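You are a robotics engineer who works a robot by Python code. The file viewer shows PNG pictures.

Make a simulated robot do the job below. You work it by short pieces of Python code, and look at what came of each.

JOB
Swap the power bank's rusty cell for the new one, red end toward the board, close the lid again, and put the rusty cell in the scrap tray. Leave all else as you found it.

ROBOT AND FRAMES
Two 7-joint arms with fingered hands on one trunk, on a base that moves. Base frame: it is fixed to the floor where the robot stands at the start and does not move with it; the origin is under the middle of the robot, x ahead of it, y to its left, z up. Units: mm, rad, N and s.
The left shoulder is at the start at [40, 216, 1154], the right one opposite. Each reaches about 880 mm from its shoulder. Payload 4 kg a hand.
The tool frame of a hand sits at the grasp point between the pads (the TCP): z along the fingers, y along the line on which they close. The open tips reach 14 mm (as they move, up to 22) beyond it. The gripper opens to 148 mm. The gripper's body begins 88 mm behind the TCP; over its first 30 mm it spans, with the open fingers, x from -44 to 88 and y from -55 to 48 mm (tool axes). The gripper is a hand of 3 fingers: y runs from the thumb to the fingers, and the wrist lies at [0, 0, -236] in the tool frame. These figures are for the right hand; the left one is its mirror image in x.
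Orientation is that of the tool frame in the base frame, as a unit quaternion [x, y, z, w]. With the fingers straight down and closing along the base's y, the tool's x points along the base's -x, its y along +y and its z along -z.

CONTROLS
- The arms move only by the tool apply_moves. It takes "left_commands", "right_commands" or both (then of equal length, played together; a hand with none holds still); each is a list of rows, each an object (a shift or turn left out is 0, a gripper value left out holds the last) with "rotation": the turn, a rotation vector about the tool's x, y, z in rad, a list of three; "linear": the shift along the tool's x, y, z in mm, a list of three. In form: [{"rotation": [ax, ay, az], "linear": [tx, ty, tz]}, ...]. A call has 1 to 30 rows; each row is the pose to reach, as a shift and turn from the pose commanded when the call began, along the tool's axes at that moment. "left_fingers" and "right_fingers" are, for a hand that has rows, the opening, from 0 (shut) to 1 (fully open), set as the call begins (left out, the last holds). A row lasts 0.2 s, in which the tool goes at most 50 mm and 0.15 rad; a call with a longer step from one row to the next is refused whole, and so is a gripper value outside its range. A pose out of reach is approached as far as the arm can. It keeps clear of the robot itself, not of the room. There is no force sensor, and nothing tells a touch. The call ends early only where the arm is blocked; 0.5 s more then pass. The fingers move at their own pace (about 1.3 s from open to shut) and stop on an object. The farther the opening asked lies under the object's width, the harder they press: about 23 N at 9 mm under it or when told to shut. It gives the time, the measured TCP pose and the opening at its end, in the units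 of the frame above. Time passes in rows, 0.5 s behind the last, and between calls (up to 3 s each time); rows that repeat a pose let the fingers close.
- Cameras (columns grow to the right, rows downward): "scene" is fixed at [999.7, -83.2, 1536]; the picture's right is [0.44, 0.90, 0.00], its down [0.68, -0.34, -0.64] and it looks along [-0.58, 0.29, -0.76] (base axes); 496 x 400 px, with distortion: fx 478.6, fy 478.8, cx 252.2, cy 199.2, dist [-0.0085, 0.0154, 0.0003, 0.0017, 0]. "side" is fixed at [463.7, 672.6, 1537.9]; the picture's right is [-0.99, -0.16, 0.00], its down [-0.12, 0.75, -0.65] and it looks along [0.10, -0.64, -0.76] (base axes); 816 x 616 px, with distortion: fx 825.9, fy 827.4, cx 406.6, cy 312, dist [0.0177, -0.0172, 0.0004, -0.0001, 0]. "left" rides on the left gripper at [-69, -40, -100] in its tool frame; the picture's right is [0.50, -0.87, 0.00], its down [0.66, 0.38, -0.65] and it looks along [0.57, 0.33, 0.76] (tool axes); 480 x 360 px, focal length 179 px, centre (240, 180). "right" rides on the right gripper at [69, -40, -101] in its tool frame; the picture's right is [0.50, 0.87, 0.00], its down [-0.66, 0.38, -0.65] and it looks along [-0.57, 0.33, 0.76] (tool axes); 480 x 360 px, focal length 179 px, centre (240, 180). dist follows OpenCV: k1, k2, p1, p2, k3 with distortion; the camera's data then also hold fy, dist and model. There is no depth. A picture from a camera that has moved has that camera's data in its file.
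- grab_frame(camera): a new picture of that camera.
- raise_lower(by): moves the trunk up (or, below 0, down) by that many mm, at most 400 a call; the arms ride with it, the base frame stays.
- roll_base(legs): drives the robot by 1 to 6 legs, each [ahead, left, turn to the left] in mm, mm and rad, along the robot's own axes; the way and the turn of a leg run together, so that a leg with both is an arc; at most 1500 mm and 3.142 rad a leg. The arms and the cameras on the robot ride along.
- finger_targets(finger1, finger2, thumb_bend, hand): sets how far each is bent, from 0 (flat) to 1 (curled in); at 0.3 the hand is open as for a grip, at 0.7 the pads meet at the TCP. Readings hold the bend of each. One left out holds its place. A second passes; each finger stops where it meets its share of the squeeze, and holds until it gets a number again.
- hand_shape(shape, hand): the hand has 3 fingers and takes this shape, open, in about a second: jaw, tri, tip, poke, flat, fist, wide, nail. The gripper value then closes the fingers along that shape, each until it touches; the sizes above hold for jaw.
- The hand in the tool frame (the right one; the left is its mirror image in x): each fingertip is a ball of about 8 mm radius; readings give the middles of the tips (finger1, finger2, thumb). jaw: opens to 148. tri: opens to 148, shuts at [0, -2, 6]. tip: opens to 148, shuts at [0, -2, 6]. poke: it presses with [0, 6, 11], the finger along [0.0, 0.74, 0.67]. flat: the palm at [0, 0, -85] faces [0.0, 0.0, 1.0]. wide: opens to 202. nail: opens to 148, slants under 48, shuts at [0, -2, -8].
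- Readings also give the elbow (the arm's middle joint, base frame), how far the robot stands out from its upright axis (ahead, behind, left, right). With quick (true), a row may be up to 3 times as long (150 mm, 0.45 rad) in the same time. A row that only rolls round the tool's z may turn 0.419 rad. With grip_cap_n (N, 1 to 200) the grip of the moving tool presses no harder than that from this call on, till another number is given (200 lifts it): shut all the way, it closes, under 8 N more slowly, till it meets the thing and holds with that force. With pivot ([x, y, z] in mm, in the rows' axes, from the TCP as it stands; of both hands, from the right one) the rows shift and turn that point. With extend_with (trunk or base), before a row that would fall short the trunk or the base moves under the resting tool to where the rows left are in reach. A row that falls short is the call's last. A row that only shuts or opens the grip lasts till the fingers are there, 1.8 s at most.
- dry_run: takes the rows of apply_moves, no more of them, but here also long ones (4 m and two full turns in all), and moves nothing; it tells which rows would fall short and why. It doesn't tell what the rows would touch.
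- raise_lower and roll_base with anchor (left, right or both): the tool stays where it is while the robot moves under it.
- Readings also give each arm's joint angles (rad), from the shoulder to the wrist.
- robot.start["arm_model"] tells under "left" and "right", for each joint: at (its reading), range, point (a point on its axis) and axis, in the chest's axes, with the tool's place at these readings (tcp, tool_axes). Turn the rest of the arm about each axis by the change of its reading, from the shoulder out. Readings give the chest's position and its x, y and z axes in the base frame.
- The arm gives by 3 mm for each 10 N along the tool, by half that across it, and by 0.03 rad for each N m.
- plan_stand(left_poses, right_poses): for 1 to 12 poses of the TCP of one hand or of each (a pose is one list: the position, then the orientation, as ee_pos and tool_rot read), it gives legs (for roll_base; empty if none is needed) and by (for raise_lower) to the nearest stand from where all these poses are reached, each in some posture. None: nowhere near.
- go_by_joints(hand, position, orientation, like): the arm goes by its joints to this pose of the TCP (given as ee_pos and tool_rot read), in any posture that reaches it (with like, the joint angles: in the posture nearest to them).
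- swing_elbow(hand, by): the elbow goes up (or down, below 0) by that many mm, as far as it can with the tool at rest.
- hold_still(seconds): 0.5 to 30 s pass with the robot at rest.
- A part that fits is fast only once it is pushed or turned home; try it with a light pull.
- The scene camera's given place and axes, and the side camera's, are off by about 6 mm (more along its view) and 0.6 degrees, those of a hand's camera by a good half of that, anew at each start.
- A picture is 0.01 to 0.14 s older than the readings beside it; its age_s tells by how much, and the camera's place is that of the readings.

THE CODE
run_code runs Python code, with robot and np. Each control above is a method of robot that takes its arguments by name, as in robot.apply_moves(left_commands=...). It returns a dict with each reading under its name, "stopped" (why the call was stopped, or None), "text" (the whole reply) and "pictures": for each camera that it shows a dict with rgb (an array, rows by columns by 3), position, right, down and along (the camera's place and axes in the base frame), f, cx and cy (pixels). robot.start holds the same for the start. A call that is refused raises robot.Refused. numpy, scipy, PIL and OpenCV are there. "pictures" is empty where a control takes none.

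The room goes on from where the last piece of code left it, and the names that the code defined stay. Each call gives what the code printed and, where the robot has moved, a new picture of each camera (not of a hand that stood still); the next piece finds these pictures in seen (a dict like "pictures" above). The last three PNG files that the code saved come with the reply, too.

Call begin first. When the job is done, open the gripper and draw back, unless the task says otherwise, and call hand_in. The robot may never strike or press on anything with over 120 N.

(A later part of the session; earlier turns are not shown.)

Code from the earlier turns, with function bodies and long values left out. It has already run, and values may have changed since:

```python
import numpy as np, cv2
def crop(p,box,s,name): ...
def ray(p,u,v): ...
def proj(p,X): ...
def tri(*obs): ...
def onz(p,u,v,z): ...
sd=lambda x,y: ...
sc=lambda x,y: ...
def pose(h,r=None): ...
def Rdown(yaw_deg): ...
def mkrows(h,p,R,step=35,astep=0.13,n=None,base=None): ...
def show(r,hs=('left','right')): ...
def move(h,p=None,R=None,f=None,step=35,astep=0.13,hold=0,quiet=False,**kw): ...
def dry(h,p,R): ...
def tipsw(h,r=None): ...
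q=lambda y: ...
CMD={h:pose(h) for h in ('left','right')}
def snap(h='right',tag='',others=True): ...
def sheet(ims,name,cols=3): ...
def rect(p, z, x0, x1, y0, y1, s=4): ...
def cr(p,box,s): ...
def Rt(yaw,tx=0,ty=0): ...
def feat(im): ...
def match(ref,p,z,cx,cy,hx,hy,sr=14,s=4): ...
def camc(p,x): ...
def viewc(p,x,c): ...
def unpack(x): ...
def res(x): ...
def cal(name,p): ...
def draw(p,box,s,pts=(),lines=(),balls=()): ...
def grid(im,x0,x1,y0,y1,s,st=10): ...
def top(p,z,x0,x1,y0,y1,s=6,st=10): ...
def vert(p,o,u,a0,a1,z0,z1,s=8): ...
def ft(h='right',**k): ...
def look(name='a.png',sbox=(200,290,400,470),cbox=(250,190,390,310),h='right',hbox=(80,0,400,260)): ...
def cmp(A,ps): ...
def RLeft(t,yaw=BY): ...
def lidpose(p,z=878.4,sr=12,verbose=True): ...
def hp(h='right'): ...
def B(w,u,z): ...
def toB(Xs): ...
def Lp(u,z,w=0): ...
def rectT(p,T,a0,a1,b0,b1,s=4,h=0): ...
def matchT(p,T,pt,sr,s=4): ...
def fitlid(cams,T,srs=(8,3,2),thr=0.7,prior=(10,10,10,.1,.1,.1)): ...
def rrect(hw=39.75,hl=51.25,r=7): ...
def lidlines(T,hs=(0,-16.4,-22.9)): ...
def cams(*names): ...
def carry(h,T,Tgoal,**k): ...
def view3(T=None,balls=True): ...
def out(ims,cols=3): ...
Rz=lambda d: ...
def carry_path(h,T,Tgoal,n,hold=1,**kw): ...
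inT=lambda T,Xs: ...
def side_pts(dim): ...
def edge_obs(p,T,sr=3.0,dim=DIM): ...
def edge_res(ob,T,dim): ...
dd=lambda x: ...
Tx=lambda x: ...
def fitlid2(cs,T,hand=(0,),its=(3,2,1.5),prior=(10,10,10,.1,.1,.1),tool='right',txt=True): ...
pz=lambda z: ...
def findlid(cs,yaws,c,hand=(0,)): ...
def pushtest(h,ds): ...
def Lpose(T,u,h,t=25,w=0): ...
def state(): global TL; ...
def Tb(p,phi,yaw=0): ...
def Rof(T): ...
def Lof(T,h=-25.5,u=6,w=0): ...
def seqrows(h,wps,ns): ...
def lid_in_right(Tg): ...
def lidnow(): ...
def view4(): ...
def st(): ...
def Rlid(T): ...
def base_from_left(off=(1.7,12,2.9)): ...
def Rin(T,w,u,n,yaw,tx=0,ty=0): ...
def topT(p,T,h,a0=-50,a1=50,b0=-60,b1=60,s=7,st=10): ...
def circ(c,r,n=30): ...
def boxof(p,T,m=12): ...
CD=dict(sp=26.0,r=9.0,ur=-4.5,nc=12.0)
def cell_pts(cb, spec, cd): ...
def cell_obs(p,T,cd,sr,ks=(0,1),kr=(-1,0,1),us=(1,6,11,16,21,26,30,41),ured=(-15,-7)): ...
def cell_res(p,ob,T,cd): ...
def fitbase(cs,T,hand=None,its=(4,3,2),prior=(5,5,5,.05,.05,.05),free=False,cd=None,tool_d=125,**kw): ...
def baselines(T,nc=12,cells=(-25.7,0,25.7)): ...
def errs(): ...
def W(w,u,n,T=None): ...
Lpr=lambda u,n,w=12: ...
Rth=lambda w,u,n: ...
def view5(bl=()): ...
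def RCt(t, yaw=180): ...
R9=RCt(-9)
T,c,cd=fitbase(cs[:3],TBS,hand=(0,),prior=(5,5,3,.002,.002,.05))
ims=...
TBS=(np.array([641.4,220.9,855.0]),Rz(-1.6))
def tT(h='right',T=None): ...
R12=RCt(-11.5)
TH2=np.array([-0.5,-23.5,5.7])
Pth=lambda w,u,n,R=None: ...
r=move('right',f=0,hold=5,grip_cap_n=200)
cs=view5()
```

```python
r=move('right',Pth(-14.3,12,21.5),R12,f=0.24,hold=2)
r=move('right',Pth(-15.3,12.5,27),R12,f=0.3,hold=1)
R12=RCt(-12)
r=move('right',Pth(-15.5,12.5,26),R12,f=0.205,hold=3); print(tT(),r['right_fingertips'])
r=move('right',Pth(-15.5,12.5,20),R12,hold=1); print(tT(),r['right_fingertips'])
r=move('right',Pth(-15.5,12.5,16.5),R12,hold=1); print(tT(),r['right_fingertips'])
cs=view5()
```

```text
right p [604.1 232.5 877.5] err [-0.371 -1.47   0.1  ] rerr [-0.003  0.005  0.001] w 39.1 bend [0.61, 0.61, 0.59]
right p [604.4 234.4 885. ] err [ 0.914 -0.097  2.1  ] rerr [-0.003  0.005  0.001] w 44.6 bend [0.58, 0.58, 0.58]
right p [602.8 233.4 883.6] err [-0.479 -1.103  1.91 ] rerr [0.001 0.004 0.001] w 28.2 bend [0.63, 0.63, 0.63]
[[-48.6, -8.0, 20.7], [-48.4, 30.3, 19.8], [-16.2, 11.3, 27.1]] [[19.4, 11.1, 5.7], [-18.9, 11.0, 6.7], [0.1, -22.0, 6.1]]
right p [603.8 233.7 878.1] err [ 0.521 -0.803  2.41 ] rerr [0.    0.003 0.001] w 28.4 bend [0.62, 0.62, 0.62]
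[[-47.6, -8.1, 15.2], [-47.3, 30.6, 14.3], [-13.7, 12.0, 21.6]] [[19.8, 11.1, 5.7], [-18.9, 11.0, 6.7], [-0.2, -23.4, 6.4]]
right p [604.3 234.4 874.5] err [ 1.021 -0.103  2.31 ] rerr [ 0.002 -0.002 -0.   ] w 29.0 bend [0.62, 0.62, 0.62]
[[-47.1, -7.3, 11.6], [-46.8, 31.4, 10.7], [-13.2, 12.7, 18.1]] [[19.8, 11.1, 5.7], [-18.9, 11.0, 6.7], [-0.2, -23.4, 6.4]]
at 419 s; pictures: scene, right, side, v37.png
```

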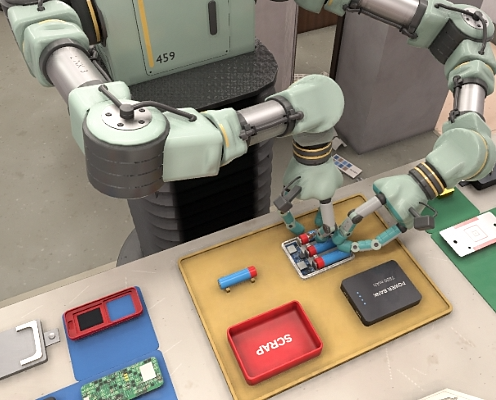

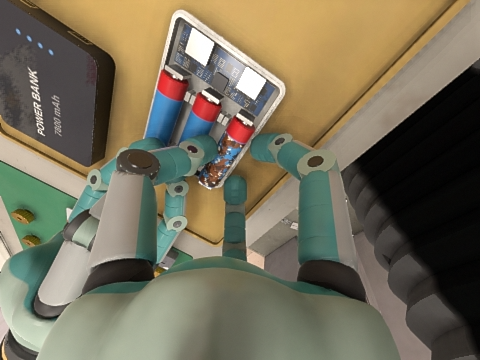

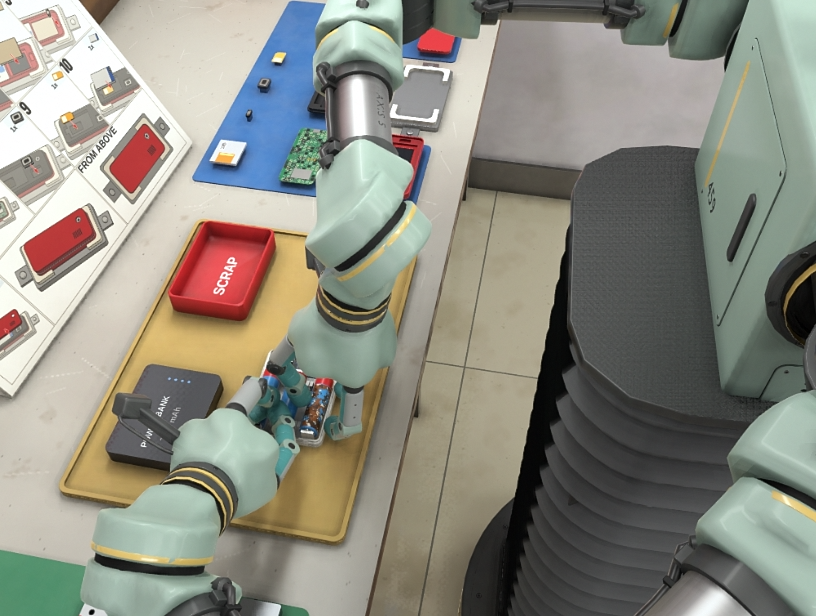

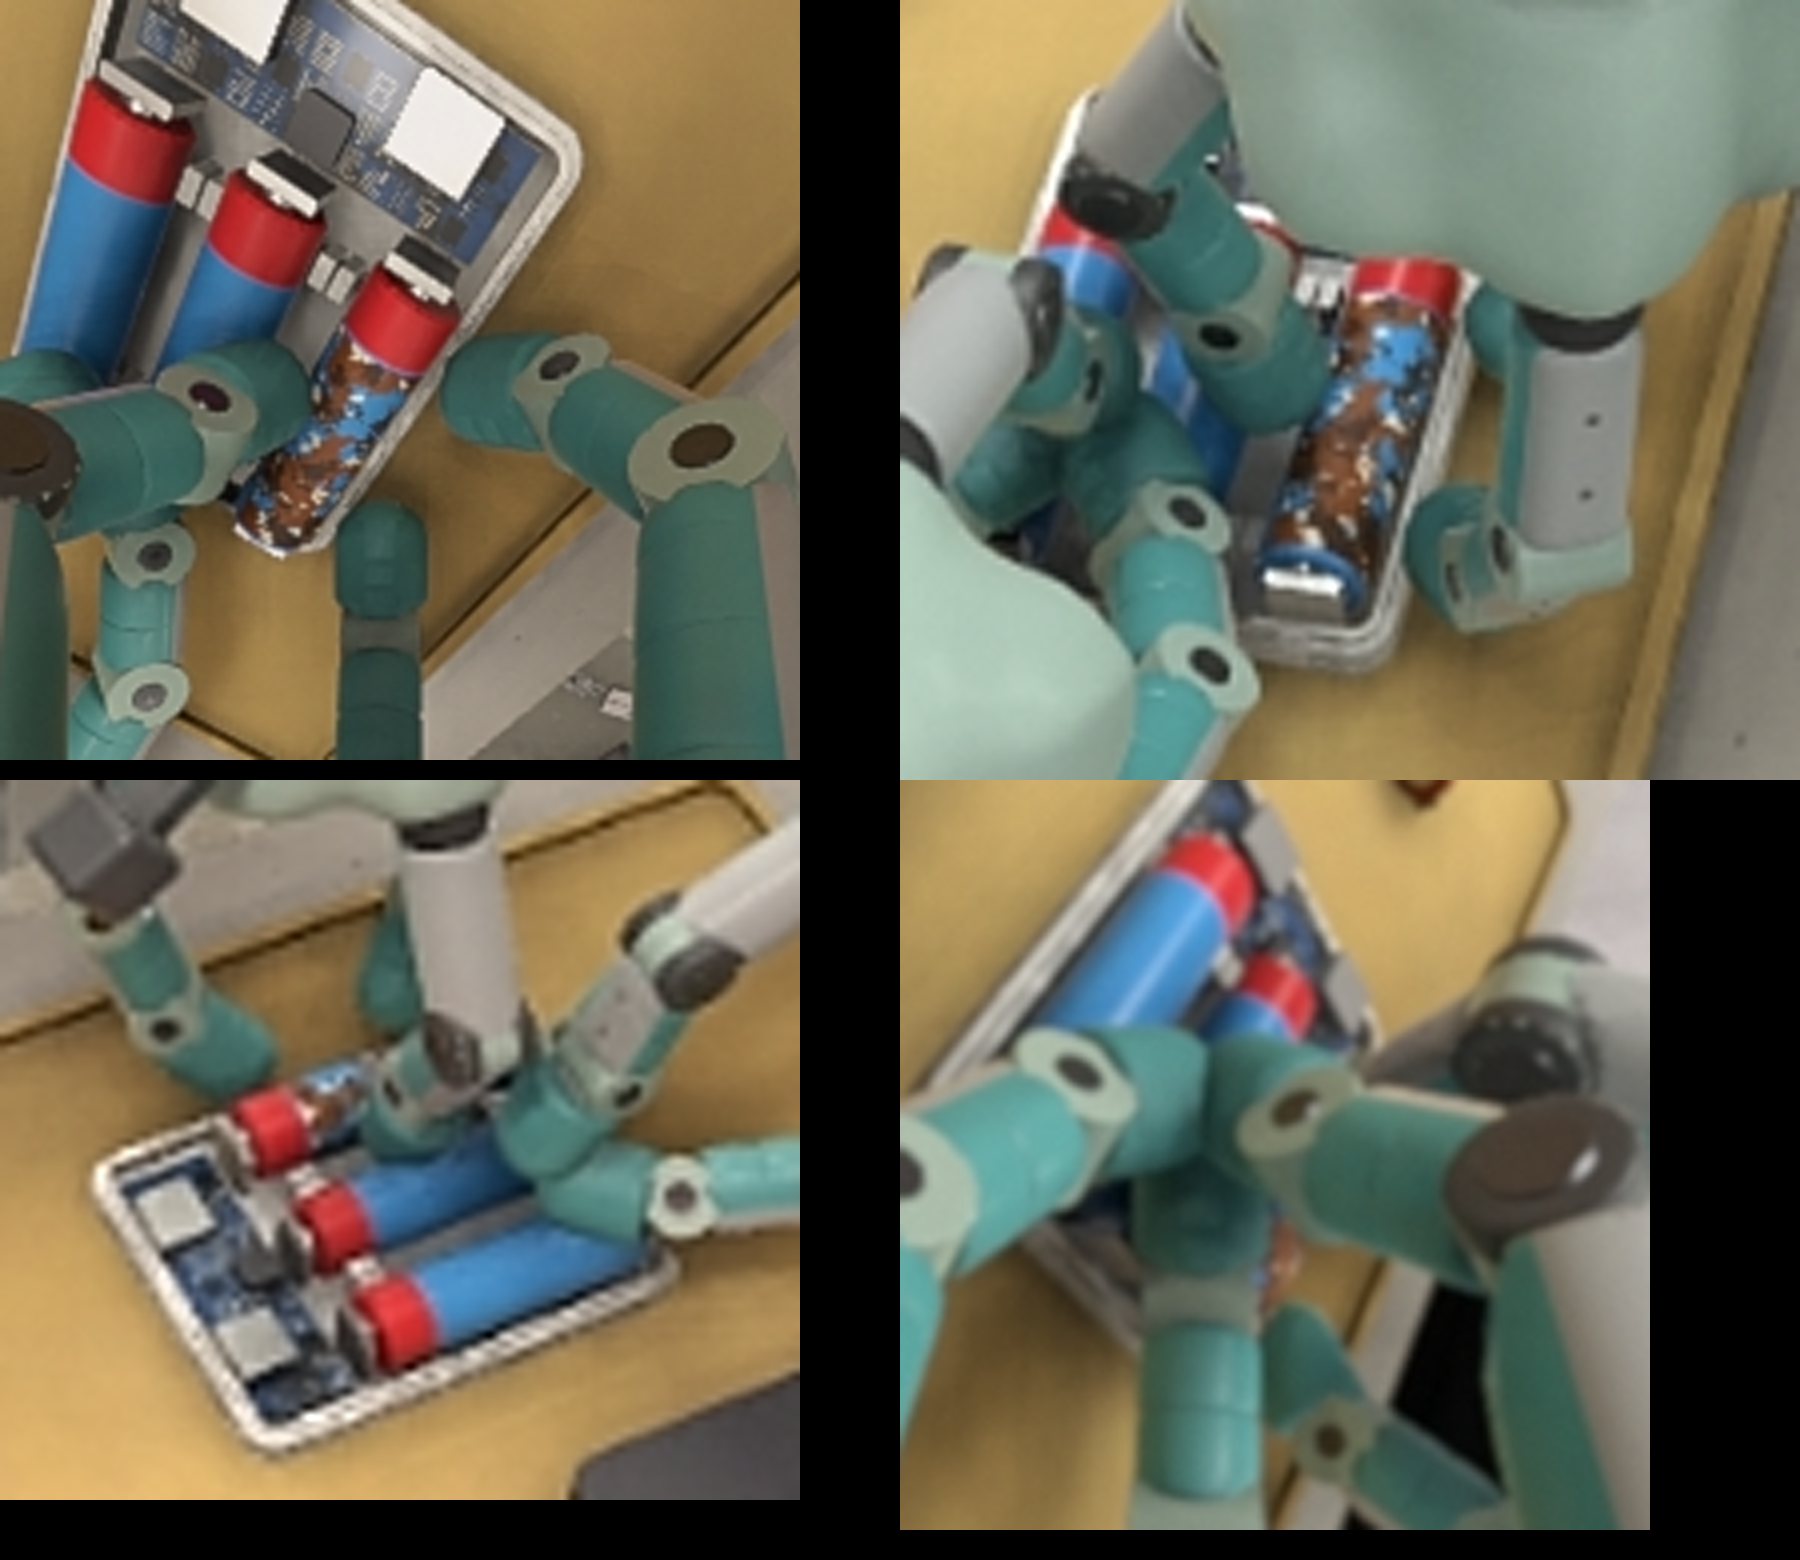

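```python
def relhand(c=None,T=None,**kw):
    c=c or cams('right')[0]
    T,_,_=fitbase([c],T or TBS,hand=(),prior=(6,6,6,.006,.006,.02),**kw)
    p,R=pose('right')
    print('  tcp',inT(T,p),'tips',tT('right',T))
    return T,c
T,c=relhand(cs[0])
out([draw(c,(140,40,340,230),8,lines=baselines(T),balls=[(tipsw('right'),8.3,(255,0,255))])],1)
```

```text
base [642.363 222.002 851.6  ] rpy [ 0.131 -0.248 -1.379] dx [ 0.932  1.128 -3.4  ] n [42] med 0.25 dims 25.95 8.7 hand []
  tcp [-38.3  11.5  23. ] tips [[-48.0, -8.2, 15.2], [-47.6, 30.5, 14.2], [-14.0, 11.6, 21.6]]
at 419 s; pictures: v38.png
```

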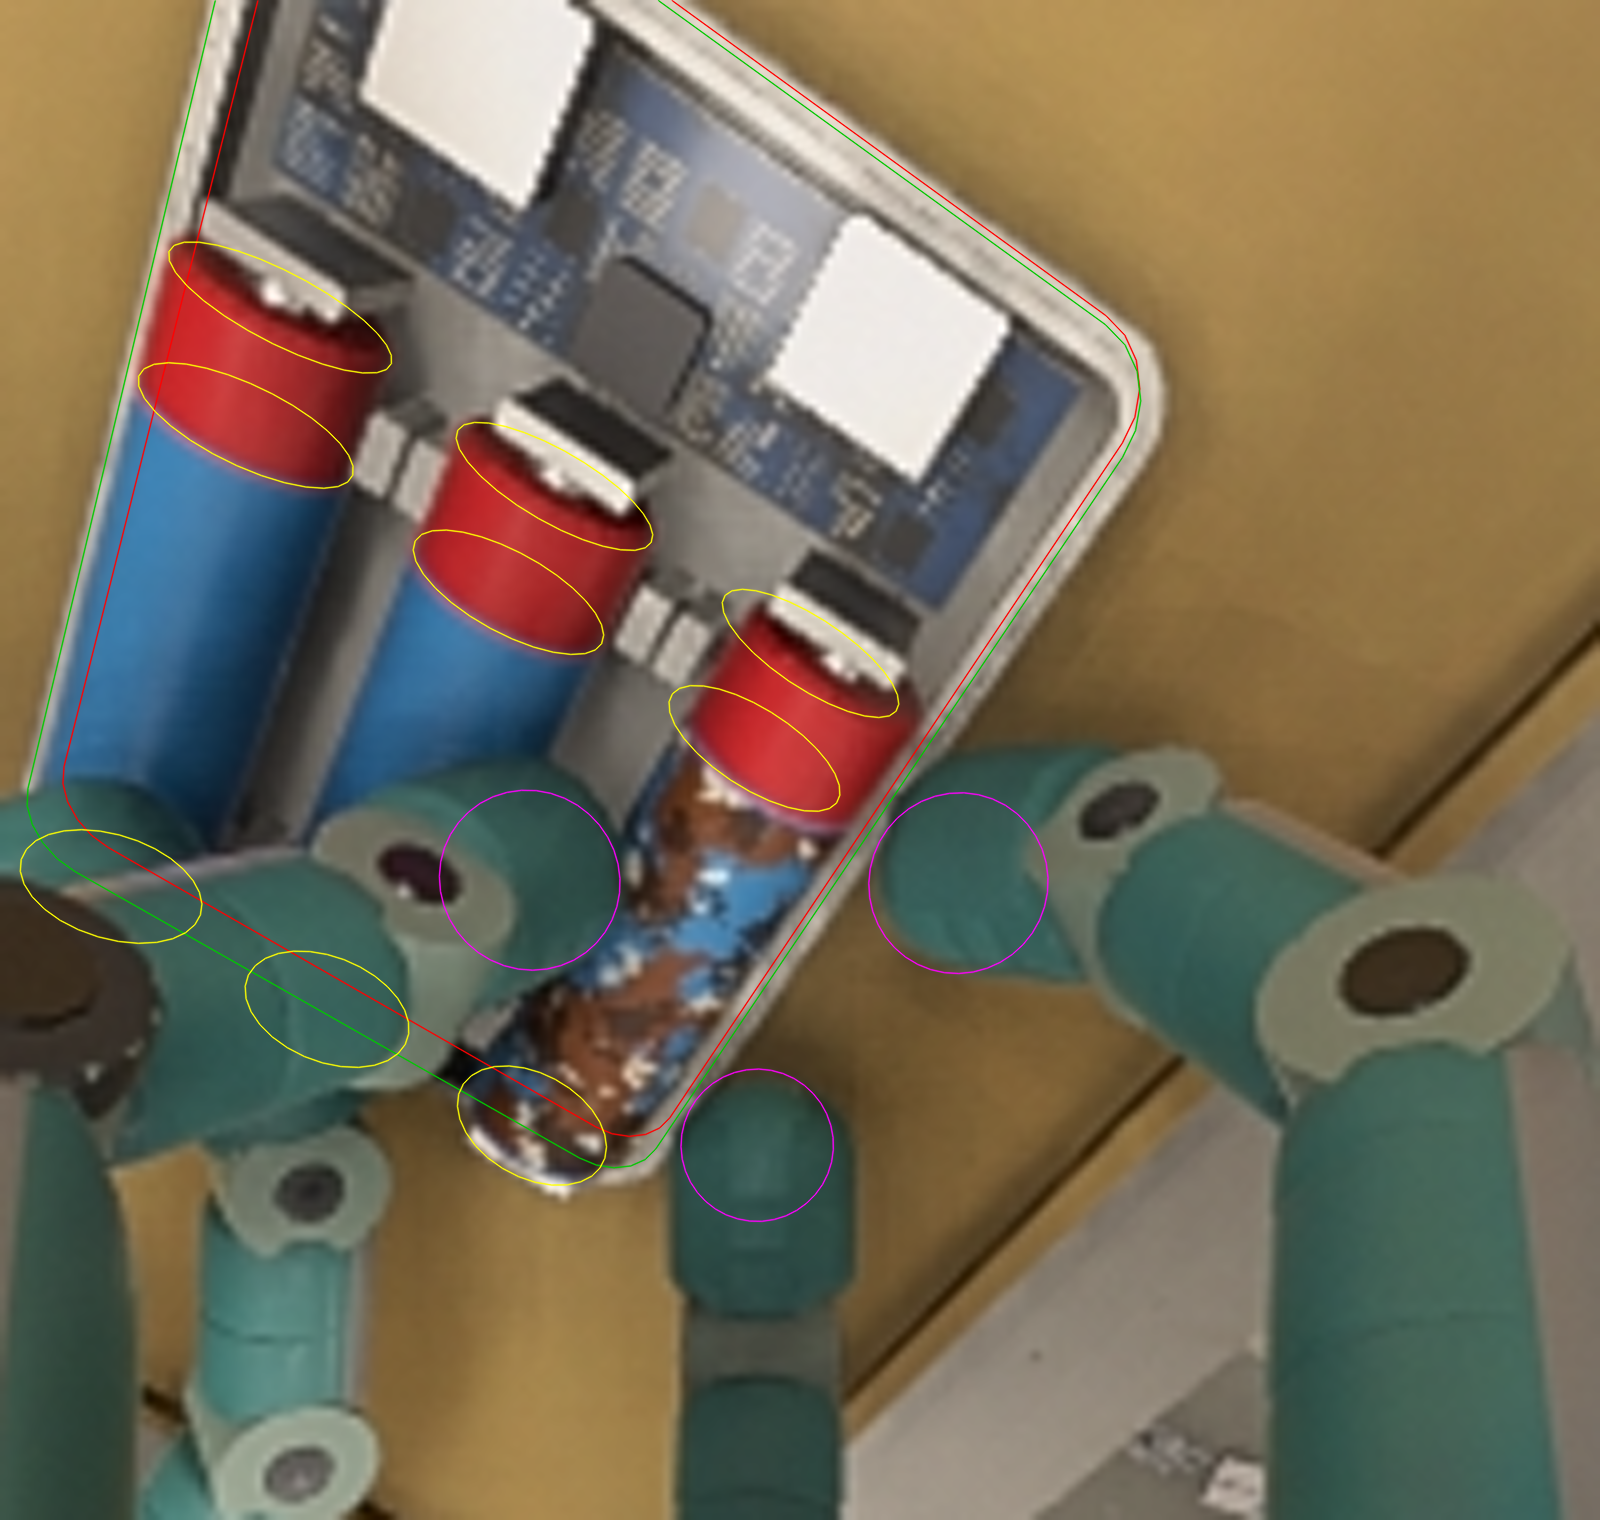

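```python
T,c=relhand(cs[0],kr=(0,1))
T3,c3,_=fitbase(cs[:3],TBS,hand=(0,),prior=(5,5,3,.002,.002,.05),kr=(0,1))
ims=[draw(c,(160,40,320,210),7,lines=baselines(T)),draw(c3[1],(280,360,350,450),12,lines=baselines(T3)),draw(c3[2],(280,220,340,270),16,lines=baselines(T3))]
out(ims,2)
```

```text
base [642.414 222.145 851.417] rpy [ 0.075 -0.128 -1.493] dx [ 0.979  1.272 -3.583] n [38] med 0.2 dims 25.95 8.7 hand []
  tcp [-38.4  11.3  23.2] tips [[-48.1, -8.5, 15.3], [-47.7, 30.2, 14.3], [-14.1, 11.4, 21.7]]
base [641.73  220.745 854.302] rpy [ 0.009  0.006 -1.506] dx [ 0.334 -0.146 -0.698] n [38, 7, 40] med 0.35 dims 25.95 8.7 hand [[-0.4, -1.0, 2.2]]
at 419 s; pictures: v39.png
```

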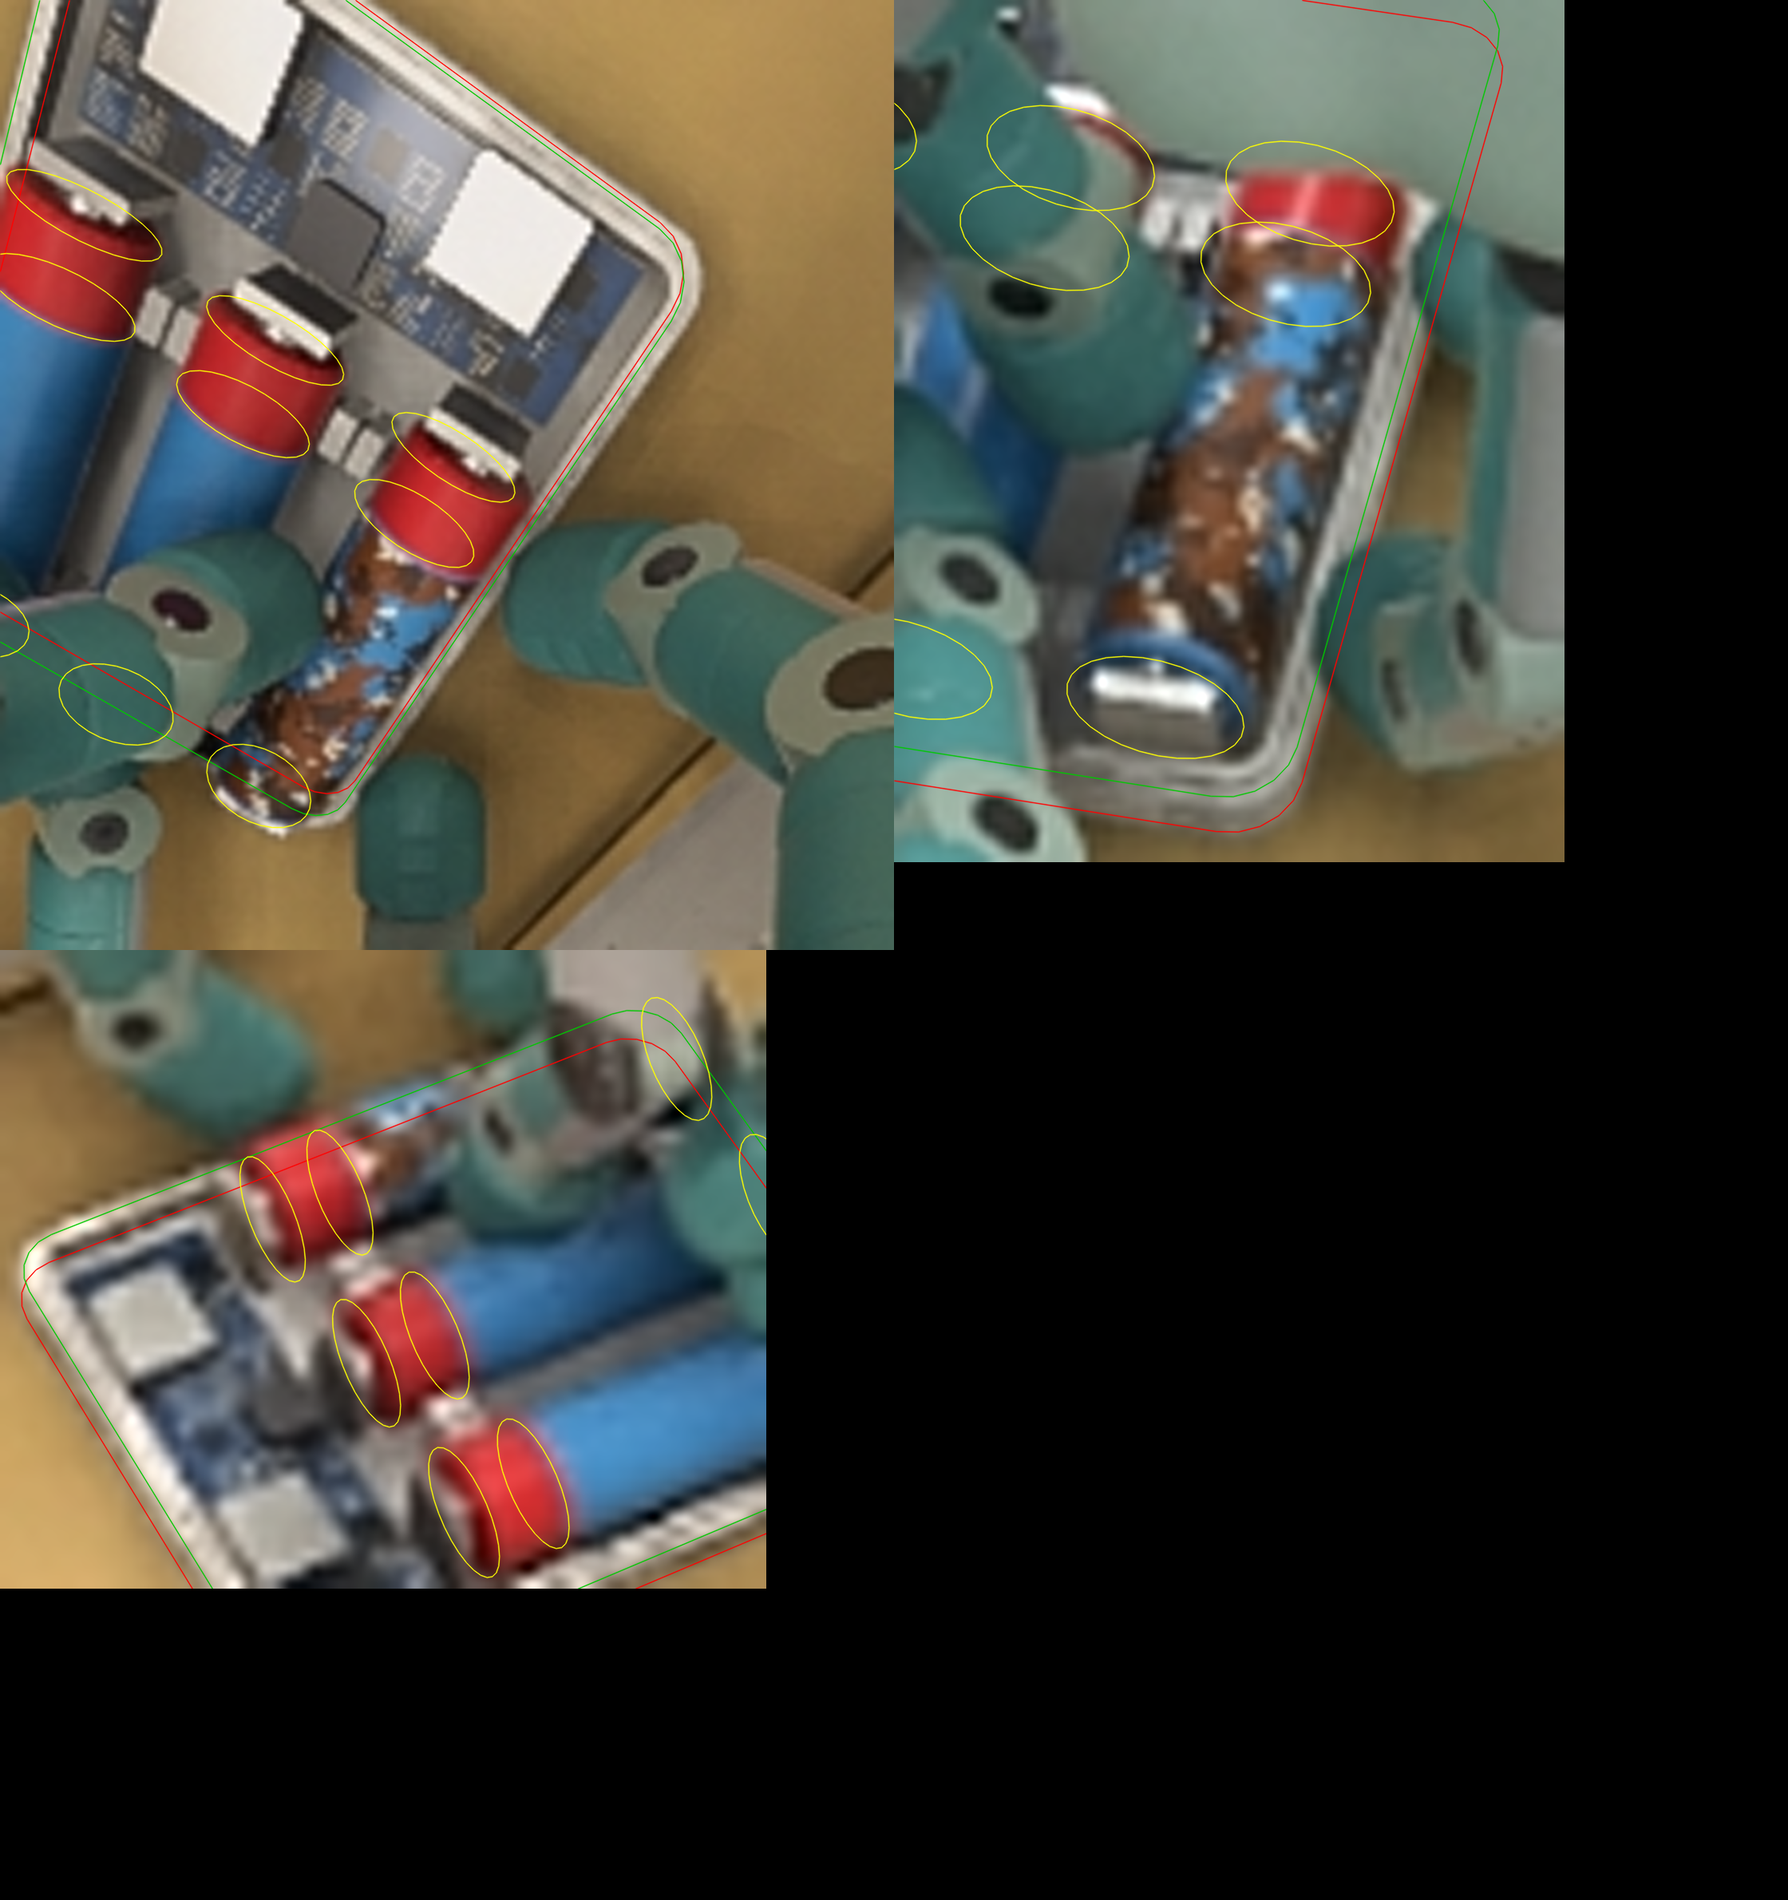

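```python
R16=RCt(-16)
r=move('right',Pth(-15.2,12.5,16.5,R16),R16,hold=1); print(tT(),r['right_fingertips'])
r=move('right',f=0,hold=9,grip_cap_n=5); print(tT(),r['right_fingertips'])
T,c1=relhand(kr=(0,1))
r=move('right',f=0,hold=4,grip_cap_n=200); print(tT(),r['right_fingertips'])
cs=cams('right','side','scene')
T2,c2=relhand(cs[0],kr=(0,1))
out([draw(c1,(160,60,320,210),6,lines=baselines(T)),draw(c2,(160,60,320,210),6,lines=baselines(T2)),draw(cs[1],(280,360,370,450),10,lines=baselines(T3)),draw(cs[2],(280,210,345,270),14,lines=baselines(T3))],2)
```

```text
right p [603.6 234.4 872.3] err [ 0.01  -0.094  1.798] rerr [-0.    -0.    -0.001] w 30.9 bend [0.62, 0.62, 0.61]
[[-47.3, -7.4, 8.8], [-46.9, 31.3, 7.8], [-13.4, 11.8, 18.1]] [[19.8, 11.1, 5.7], [-18.9, 11.0, 6.7], [0.6, -24.0, 6.1]]
right p [599.6 234.3 872.6] err [-3.99  -0.194  2.098] rerr [-0.003  0.008  0.002] w 19.4 bend [0.68, 0.7, 0.59]
[[-46.1, 3.1, 9.9], [-47.4, 16.2, 9.8], [-14.9, 12.7, 19.2]] [[9.1, 5.9, 6.4], [-4.0, 7.1, 6.1], [-0.4, -26.7, 5.7]]
base [643.438 221.9   852.545] rpy [ 0.093 -0.098 -1.413] dx [ 2.01   1.056 -2.455] n [39] med 0.27 dims 25.95 8.7 hand []
  tcp [-44.1  11.3  20.1] tips [[-48.1, 2.2, 12.4], [-49.3, 15.3, 12.3], [-16.8, 11.7, 21.7]]
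right p [599.6 234.3 872.6] err [-3.99  -0.194  2.098] rerr [-0.003  0.008  0.002] w 19.4 bend [0.68, 0.7, 0.59]
[[-46.1, 3.1, 9.9], [-47.4, 16.2, 9.8], [-14.9, 12.7, 19.2]] [[9.1, 5.9, 6.4], [-4.0, 7.1, 6.1], [-0.4, -26.7, 5.7]]
base [643.346 221.804 852.738] rpy [ 0.096 -0.11  -1.408] dx [ 1.92   0.958 -2.262] n [38] med 0.29 dims 25.95 8.7 hand []
  tcp [-44.   11.5  19.9] tips [[-48.0, 2.3, 12.2], [-49.2, 15.4, 12.1], [-16.7, 11.8, 21.5]]
at 429 s; pictures: scene, right, side, v40.png
```

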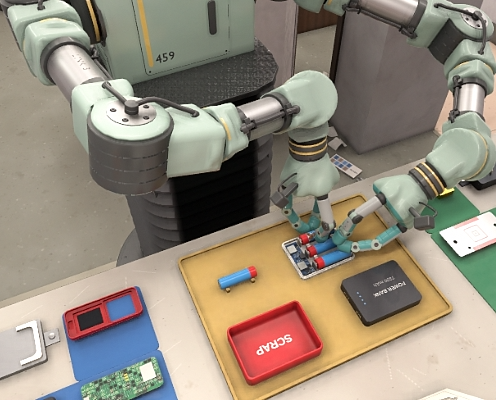

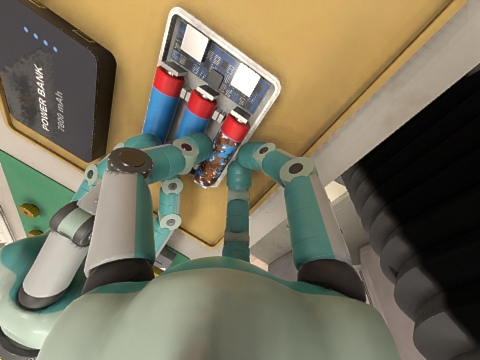

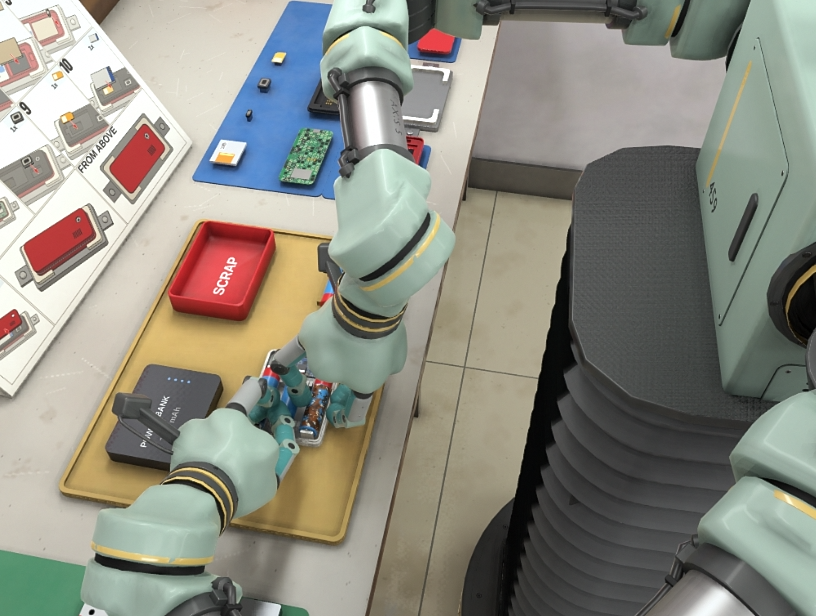

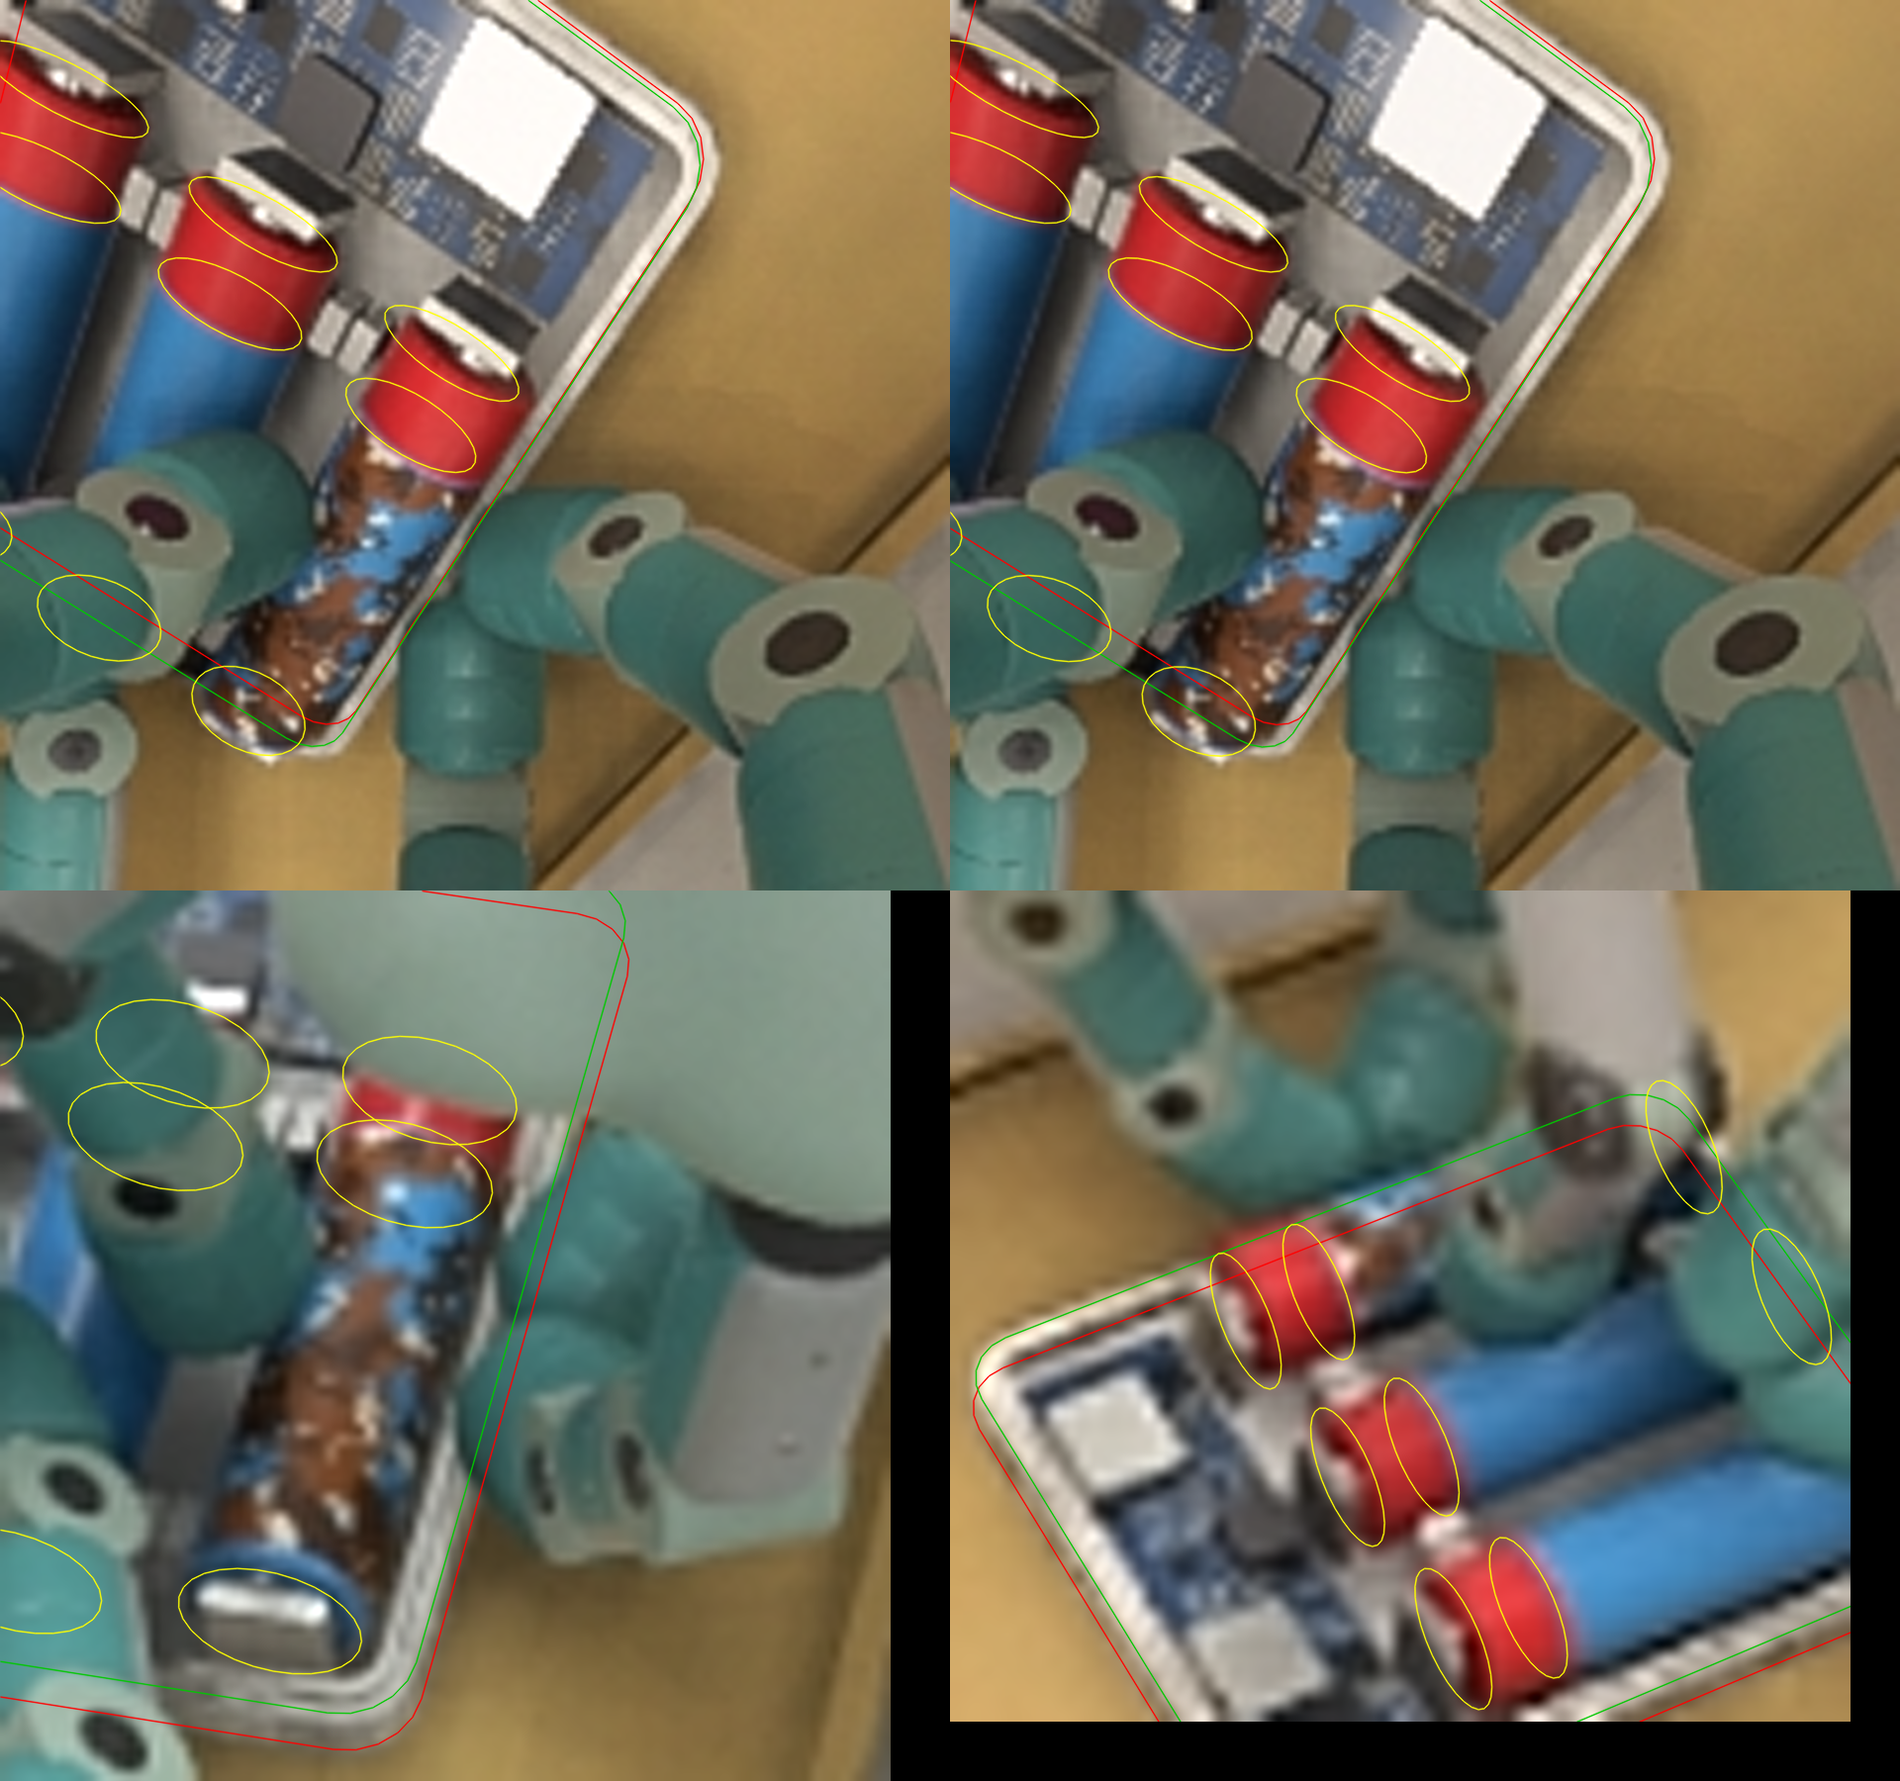

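```python
R14=RCt(-14)
r=move('right',Pth(-15,12.5,26,R14),R14,f=0.26,hold=2)
r=move('right',f=0.2,hold=3); print(tT(),r['right_fingertips'])
r=move('right',Pth(-14.5,12.5,21,R14),R14,hold=0)
r=move('right',Pth(-14.0,12.5,17.5,R14),R14,hold=1); print(tT(),r['right_fingertips'])
T,c1=relhand(kr=(0,1))
r=move('right',f=0,hold=4,grip_cap_n=200); print(tT(),r['right_fingertips'])
cs=cams('right','side','scene')
T2,c2=relhand(cs[0],kr=(0,1))
out([draw(c1,(160,60,320,210),6,lines=baselines(T)),draw(c2,(160,60,320,210),6,lines=baselines(T2)),draw(cs[1],(280,360,370,450),10,lines=baselines(T3)),draw(cs[2],(280,210,345,270),14,lines=baselines(T3))],2)
```

```text
right p [602.9 233.8 881.7] err [-0.869 -0.689  0.854] rerr [ 0.002  0.008 -0.   ] w 37.0 bend [0.6, 0.6, 0.6]
right p [602.9 233.8 881.7] err [-0.869 -0.689  0.854] rerr [ 0.002  0.005 -0.   ] w 30.3 bend [0.62, 0.63, 0.62]
[[-48.6, -7.1, 17.9], [-48.3, 30.9, 19.1], [-15.5, 12.1, 26.8]] [[18.9, 11.6, 6.2], [-19.1, 11.0, 5.2], [-0.3, -22.7, 5.4]]
right p [604.4 234.5 877.1] err [0.131 0.025 1.254] rerr [ 0.002  0.008 -0.   ] w 30.3 bend [0.62, 0.63, 0.62]
right p [603.9 234.2 874.1] err [-0.869 -0.261  1.754] rerr [ 0.001  0.003 -0.   ] w 29.0 bend [0.62, 0.62, 0.62]
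[[-48.5, -7.8, 10.5], [-47.1, 31.0, 10.8], [-14.9, 12.2, 18.4]] [[20.1, 12.4, 5.8], [-18.7, 11.0, 5.9], [0.0, -22.1, 6.2]]
base [642.338 222.845 852.468] rpy [ 0.07  -0.099 -1.326] dx [ 0.883  1.97  -2.532] n [38] med 0.25 dims 25.95 8.7 hand []
  tcp [-38.7  10.5  21.7] tips [[-49.4, -9.6, 13.1], [-47.8, 29.2, 13.3], [-15.7, 10.4, 20.9]]
right p [602.3 234.1 875.2] err [-2.469 -0.361  2.854] rerr [ 0.002  0.008 -0.   ] w 13.8 bend [0.69, 0.69, 0.62]
[[-45.5, 6.1, 10.9], [-45.9, 18.7, 12.4], [-15.3, 12.3, 19.9]] [[6.0, 8.1, 7.6], [-6.6, 8.1, 6.1], [-0.2, -23.4, 6.0]]
base [642.127 221.499 853.275] rpy [ 0.041 -0.107 -1.336] dx [ 0.71   0.619 -1.725] n [40] med 0.19 dims 25.95 8.7 hand []
  tcp [-40.1  11.7  22. ] tips [[-46.2, 5.7, 12.7], [-46.5, 18.3, 14.2], [-15.9, 11.8, 21.6]]
at 441 s; pictures: scene, right, side, v41.png
```

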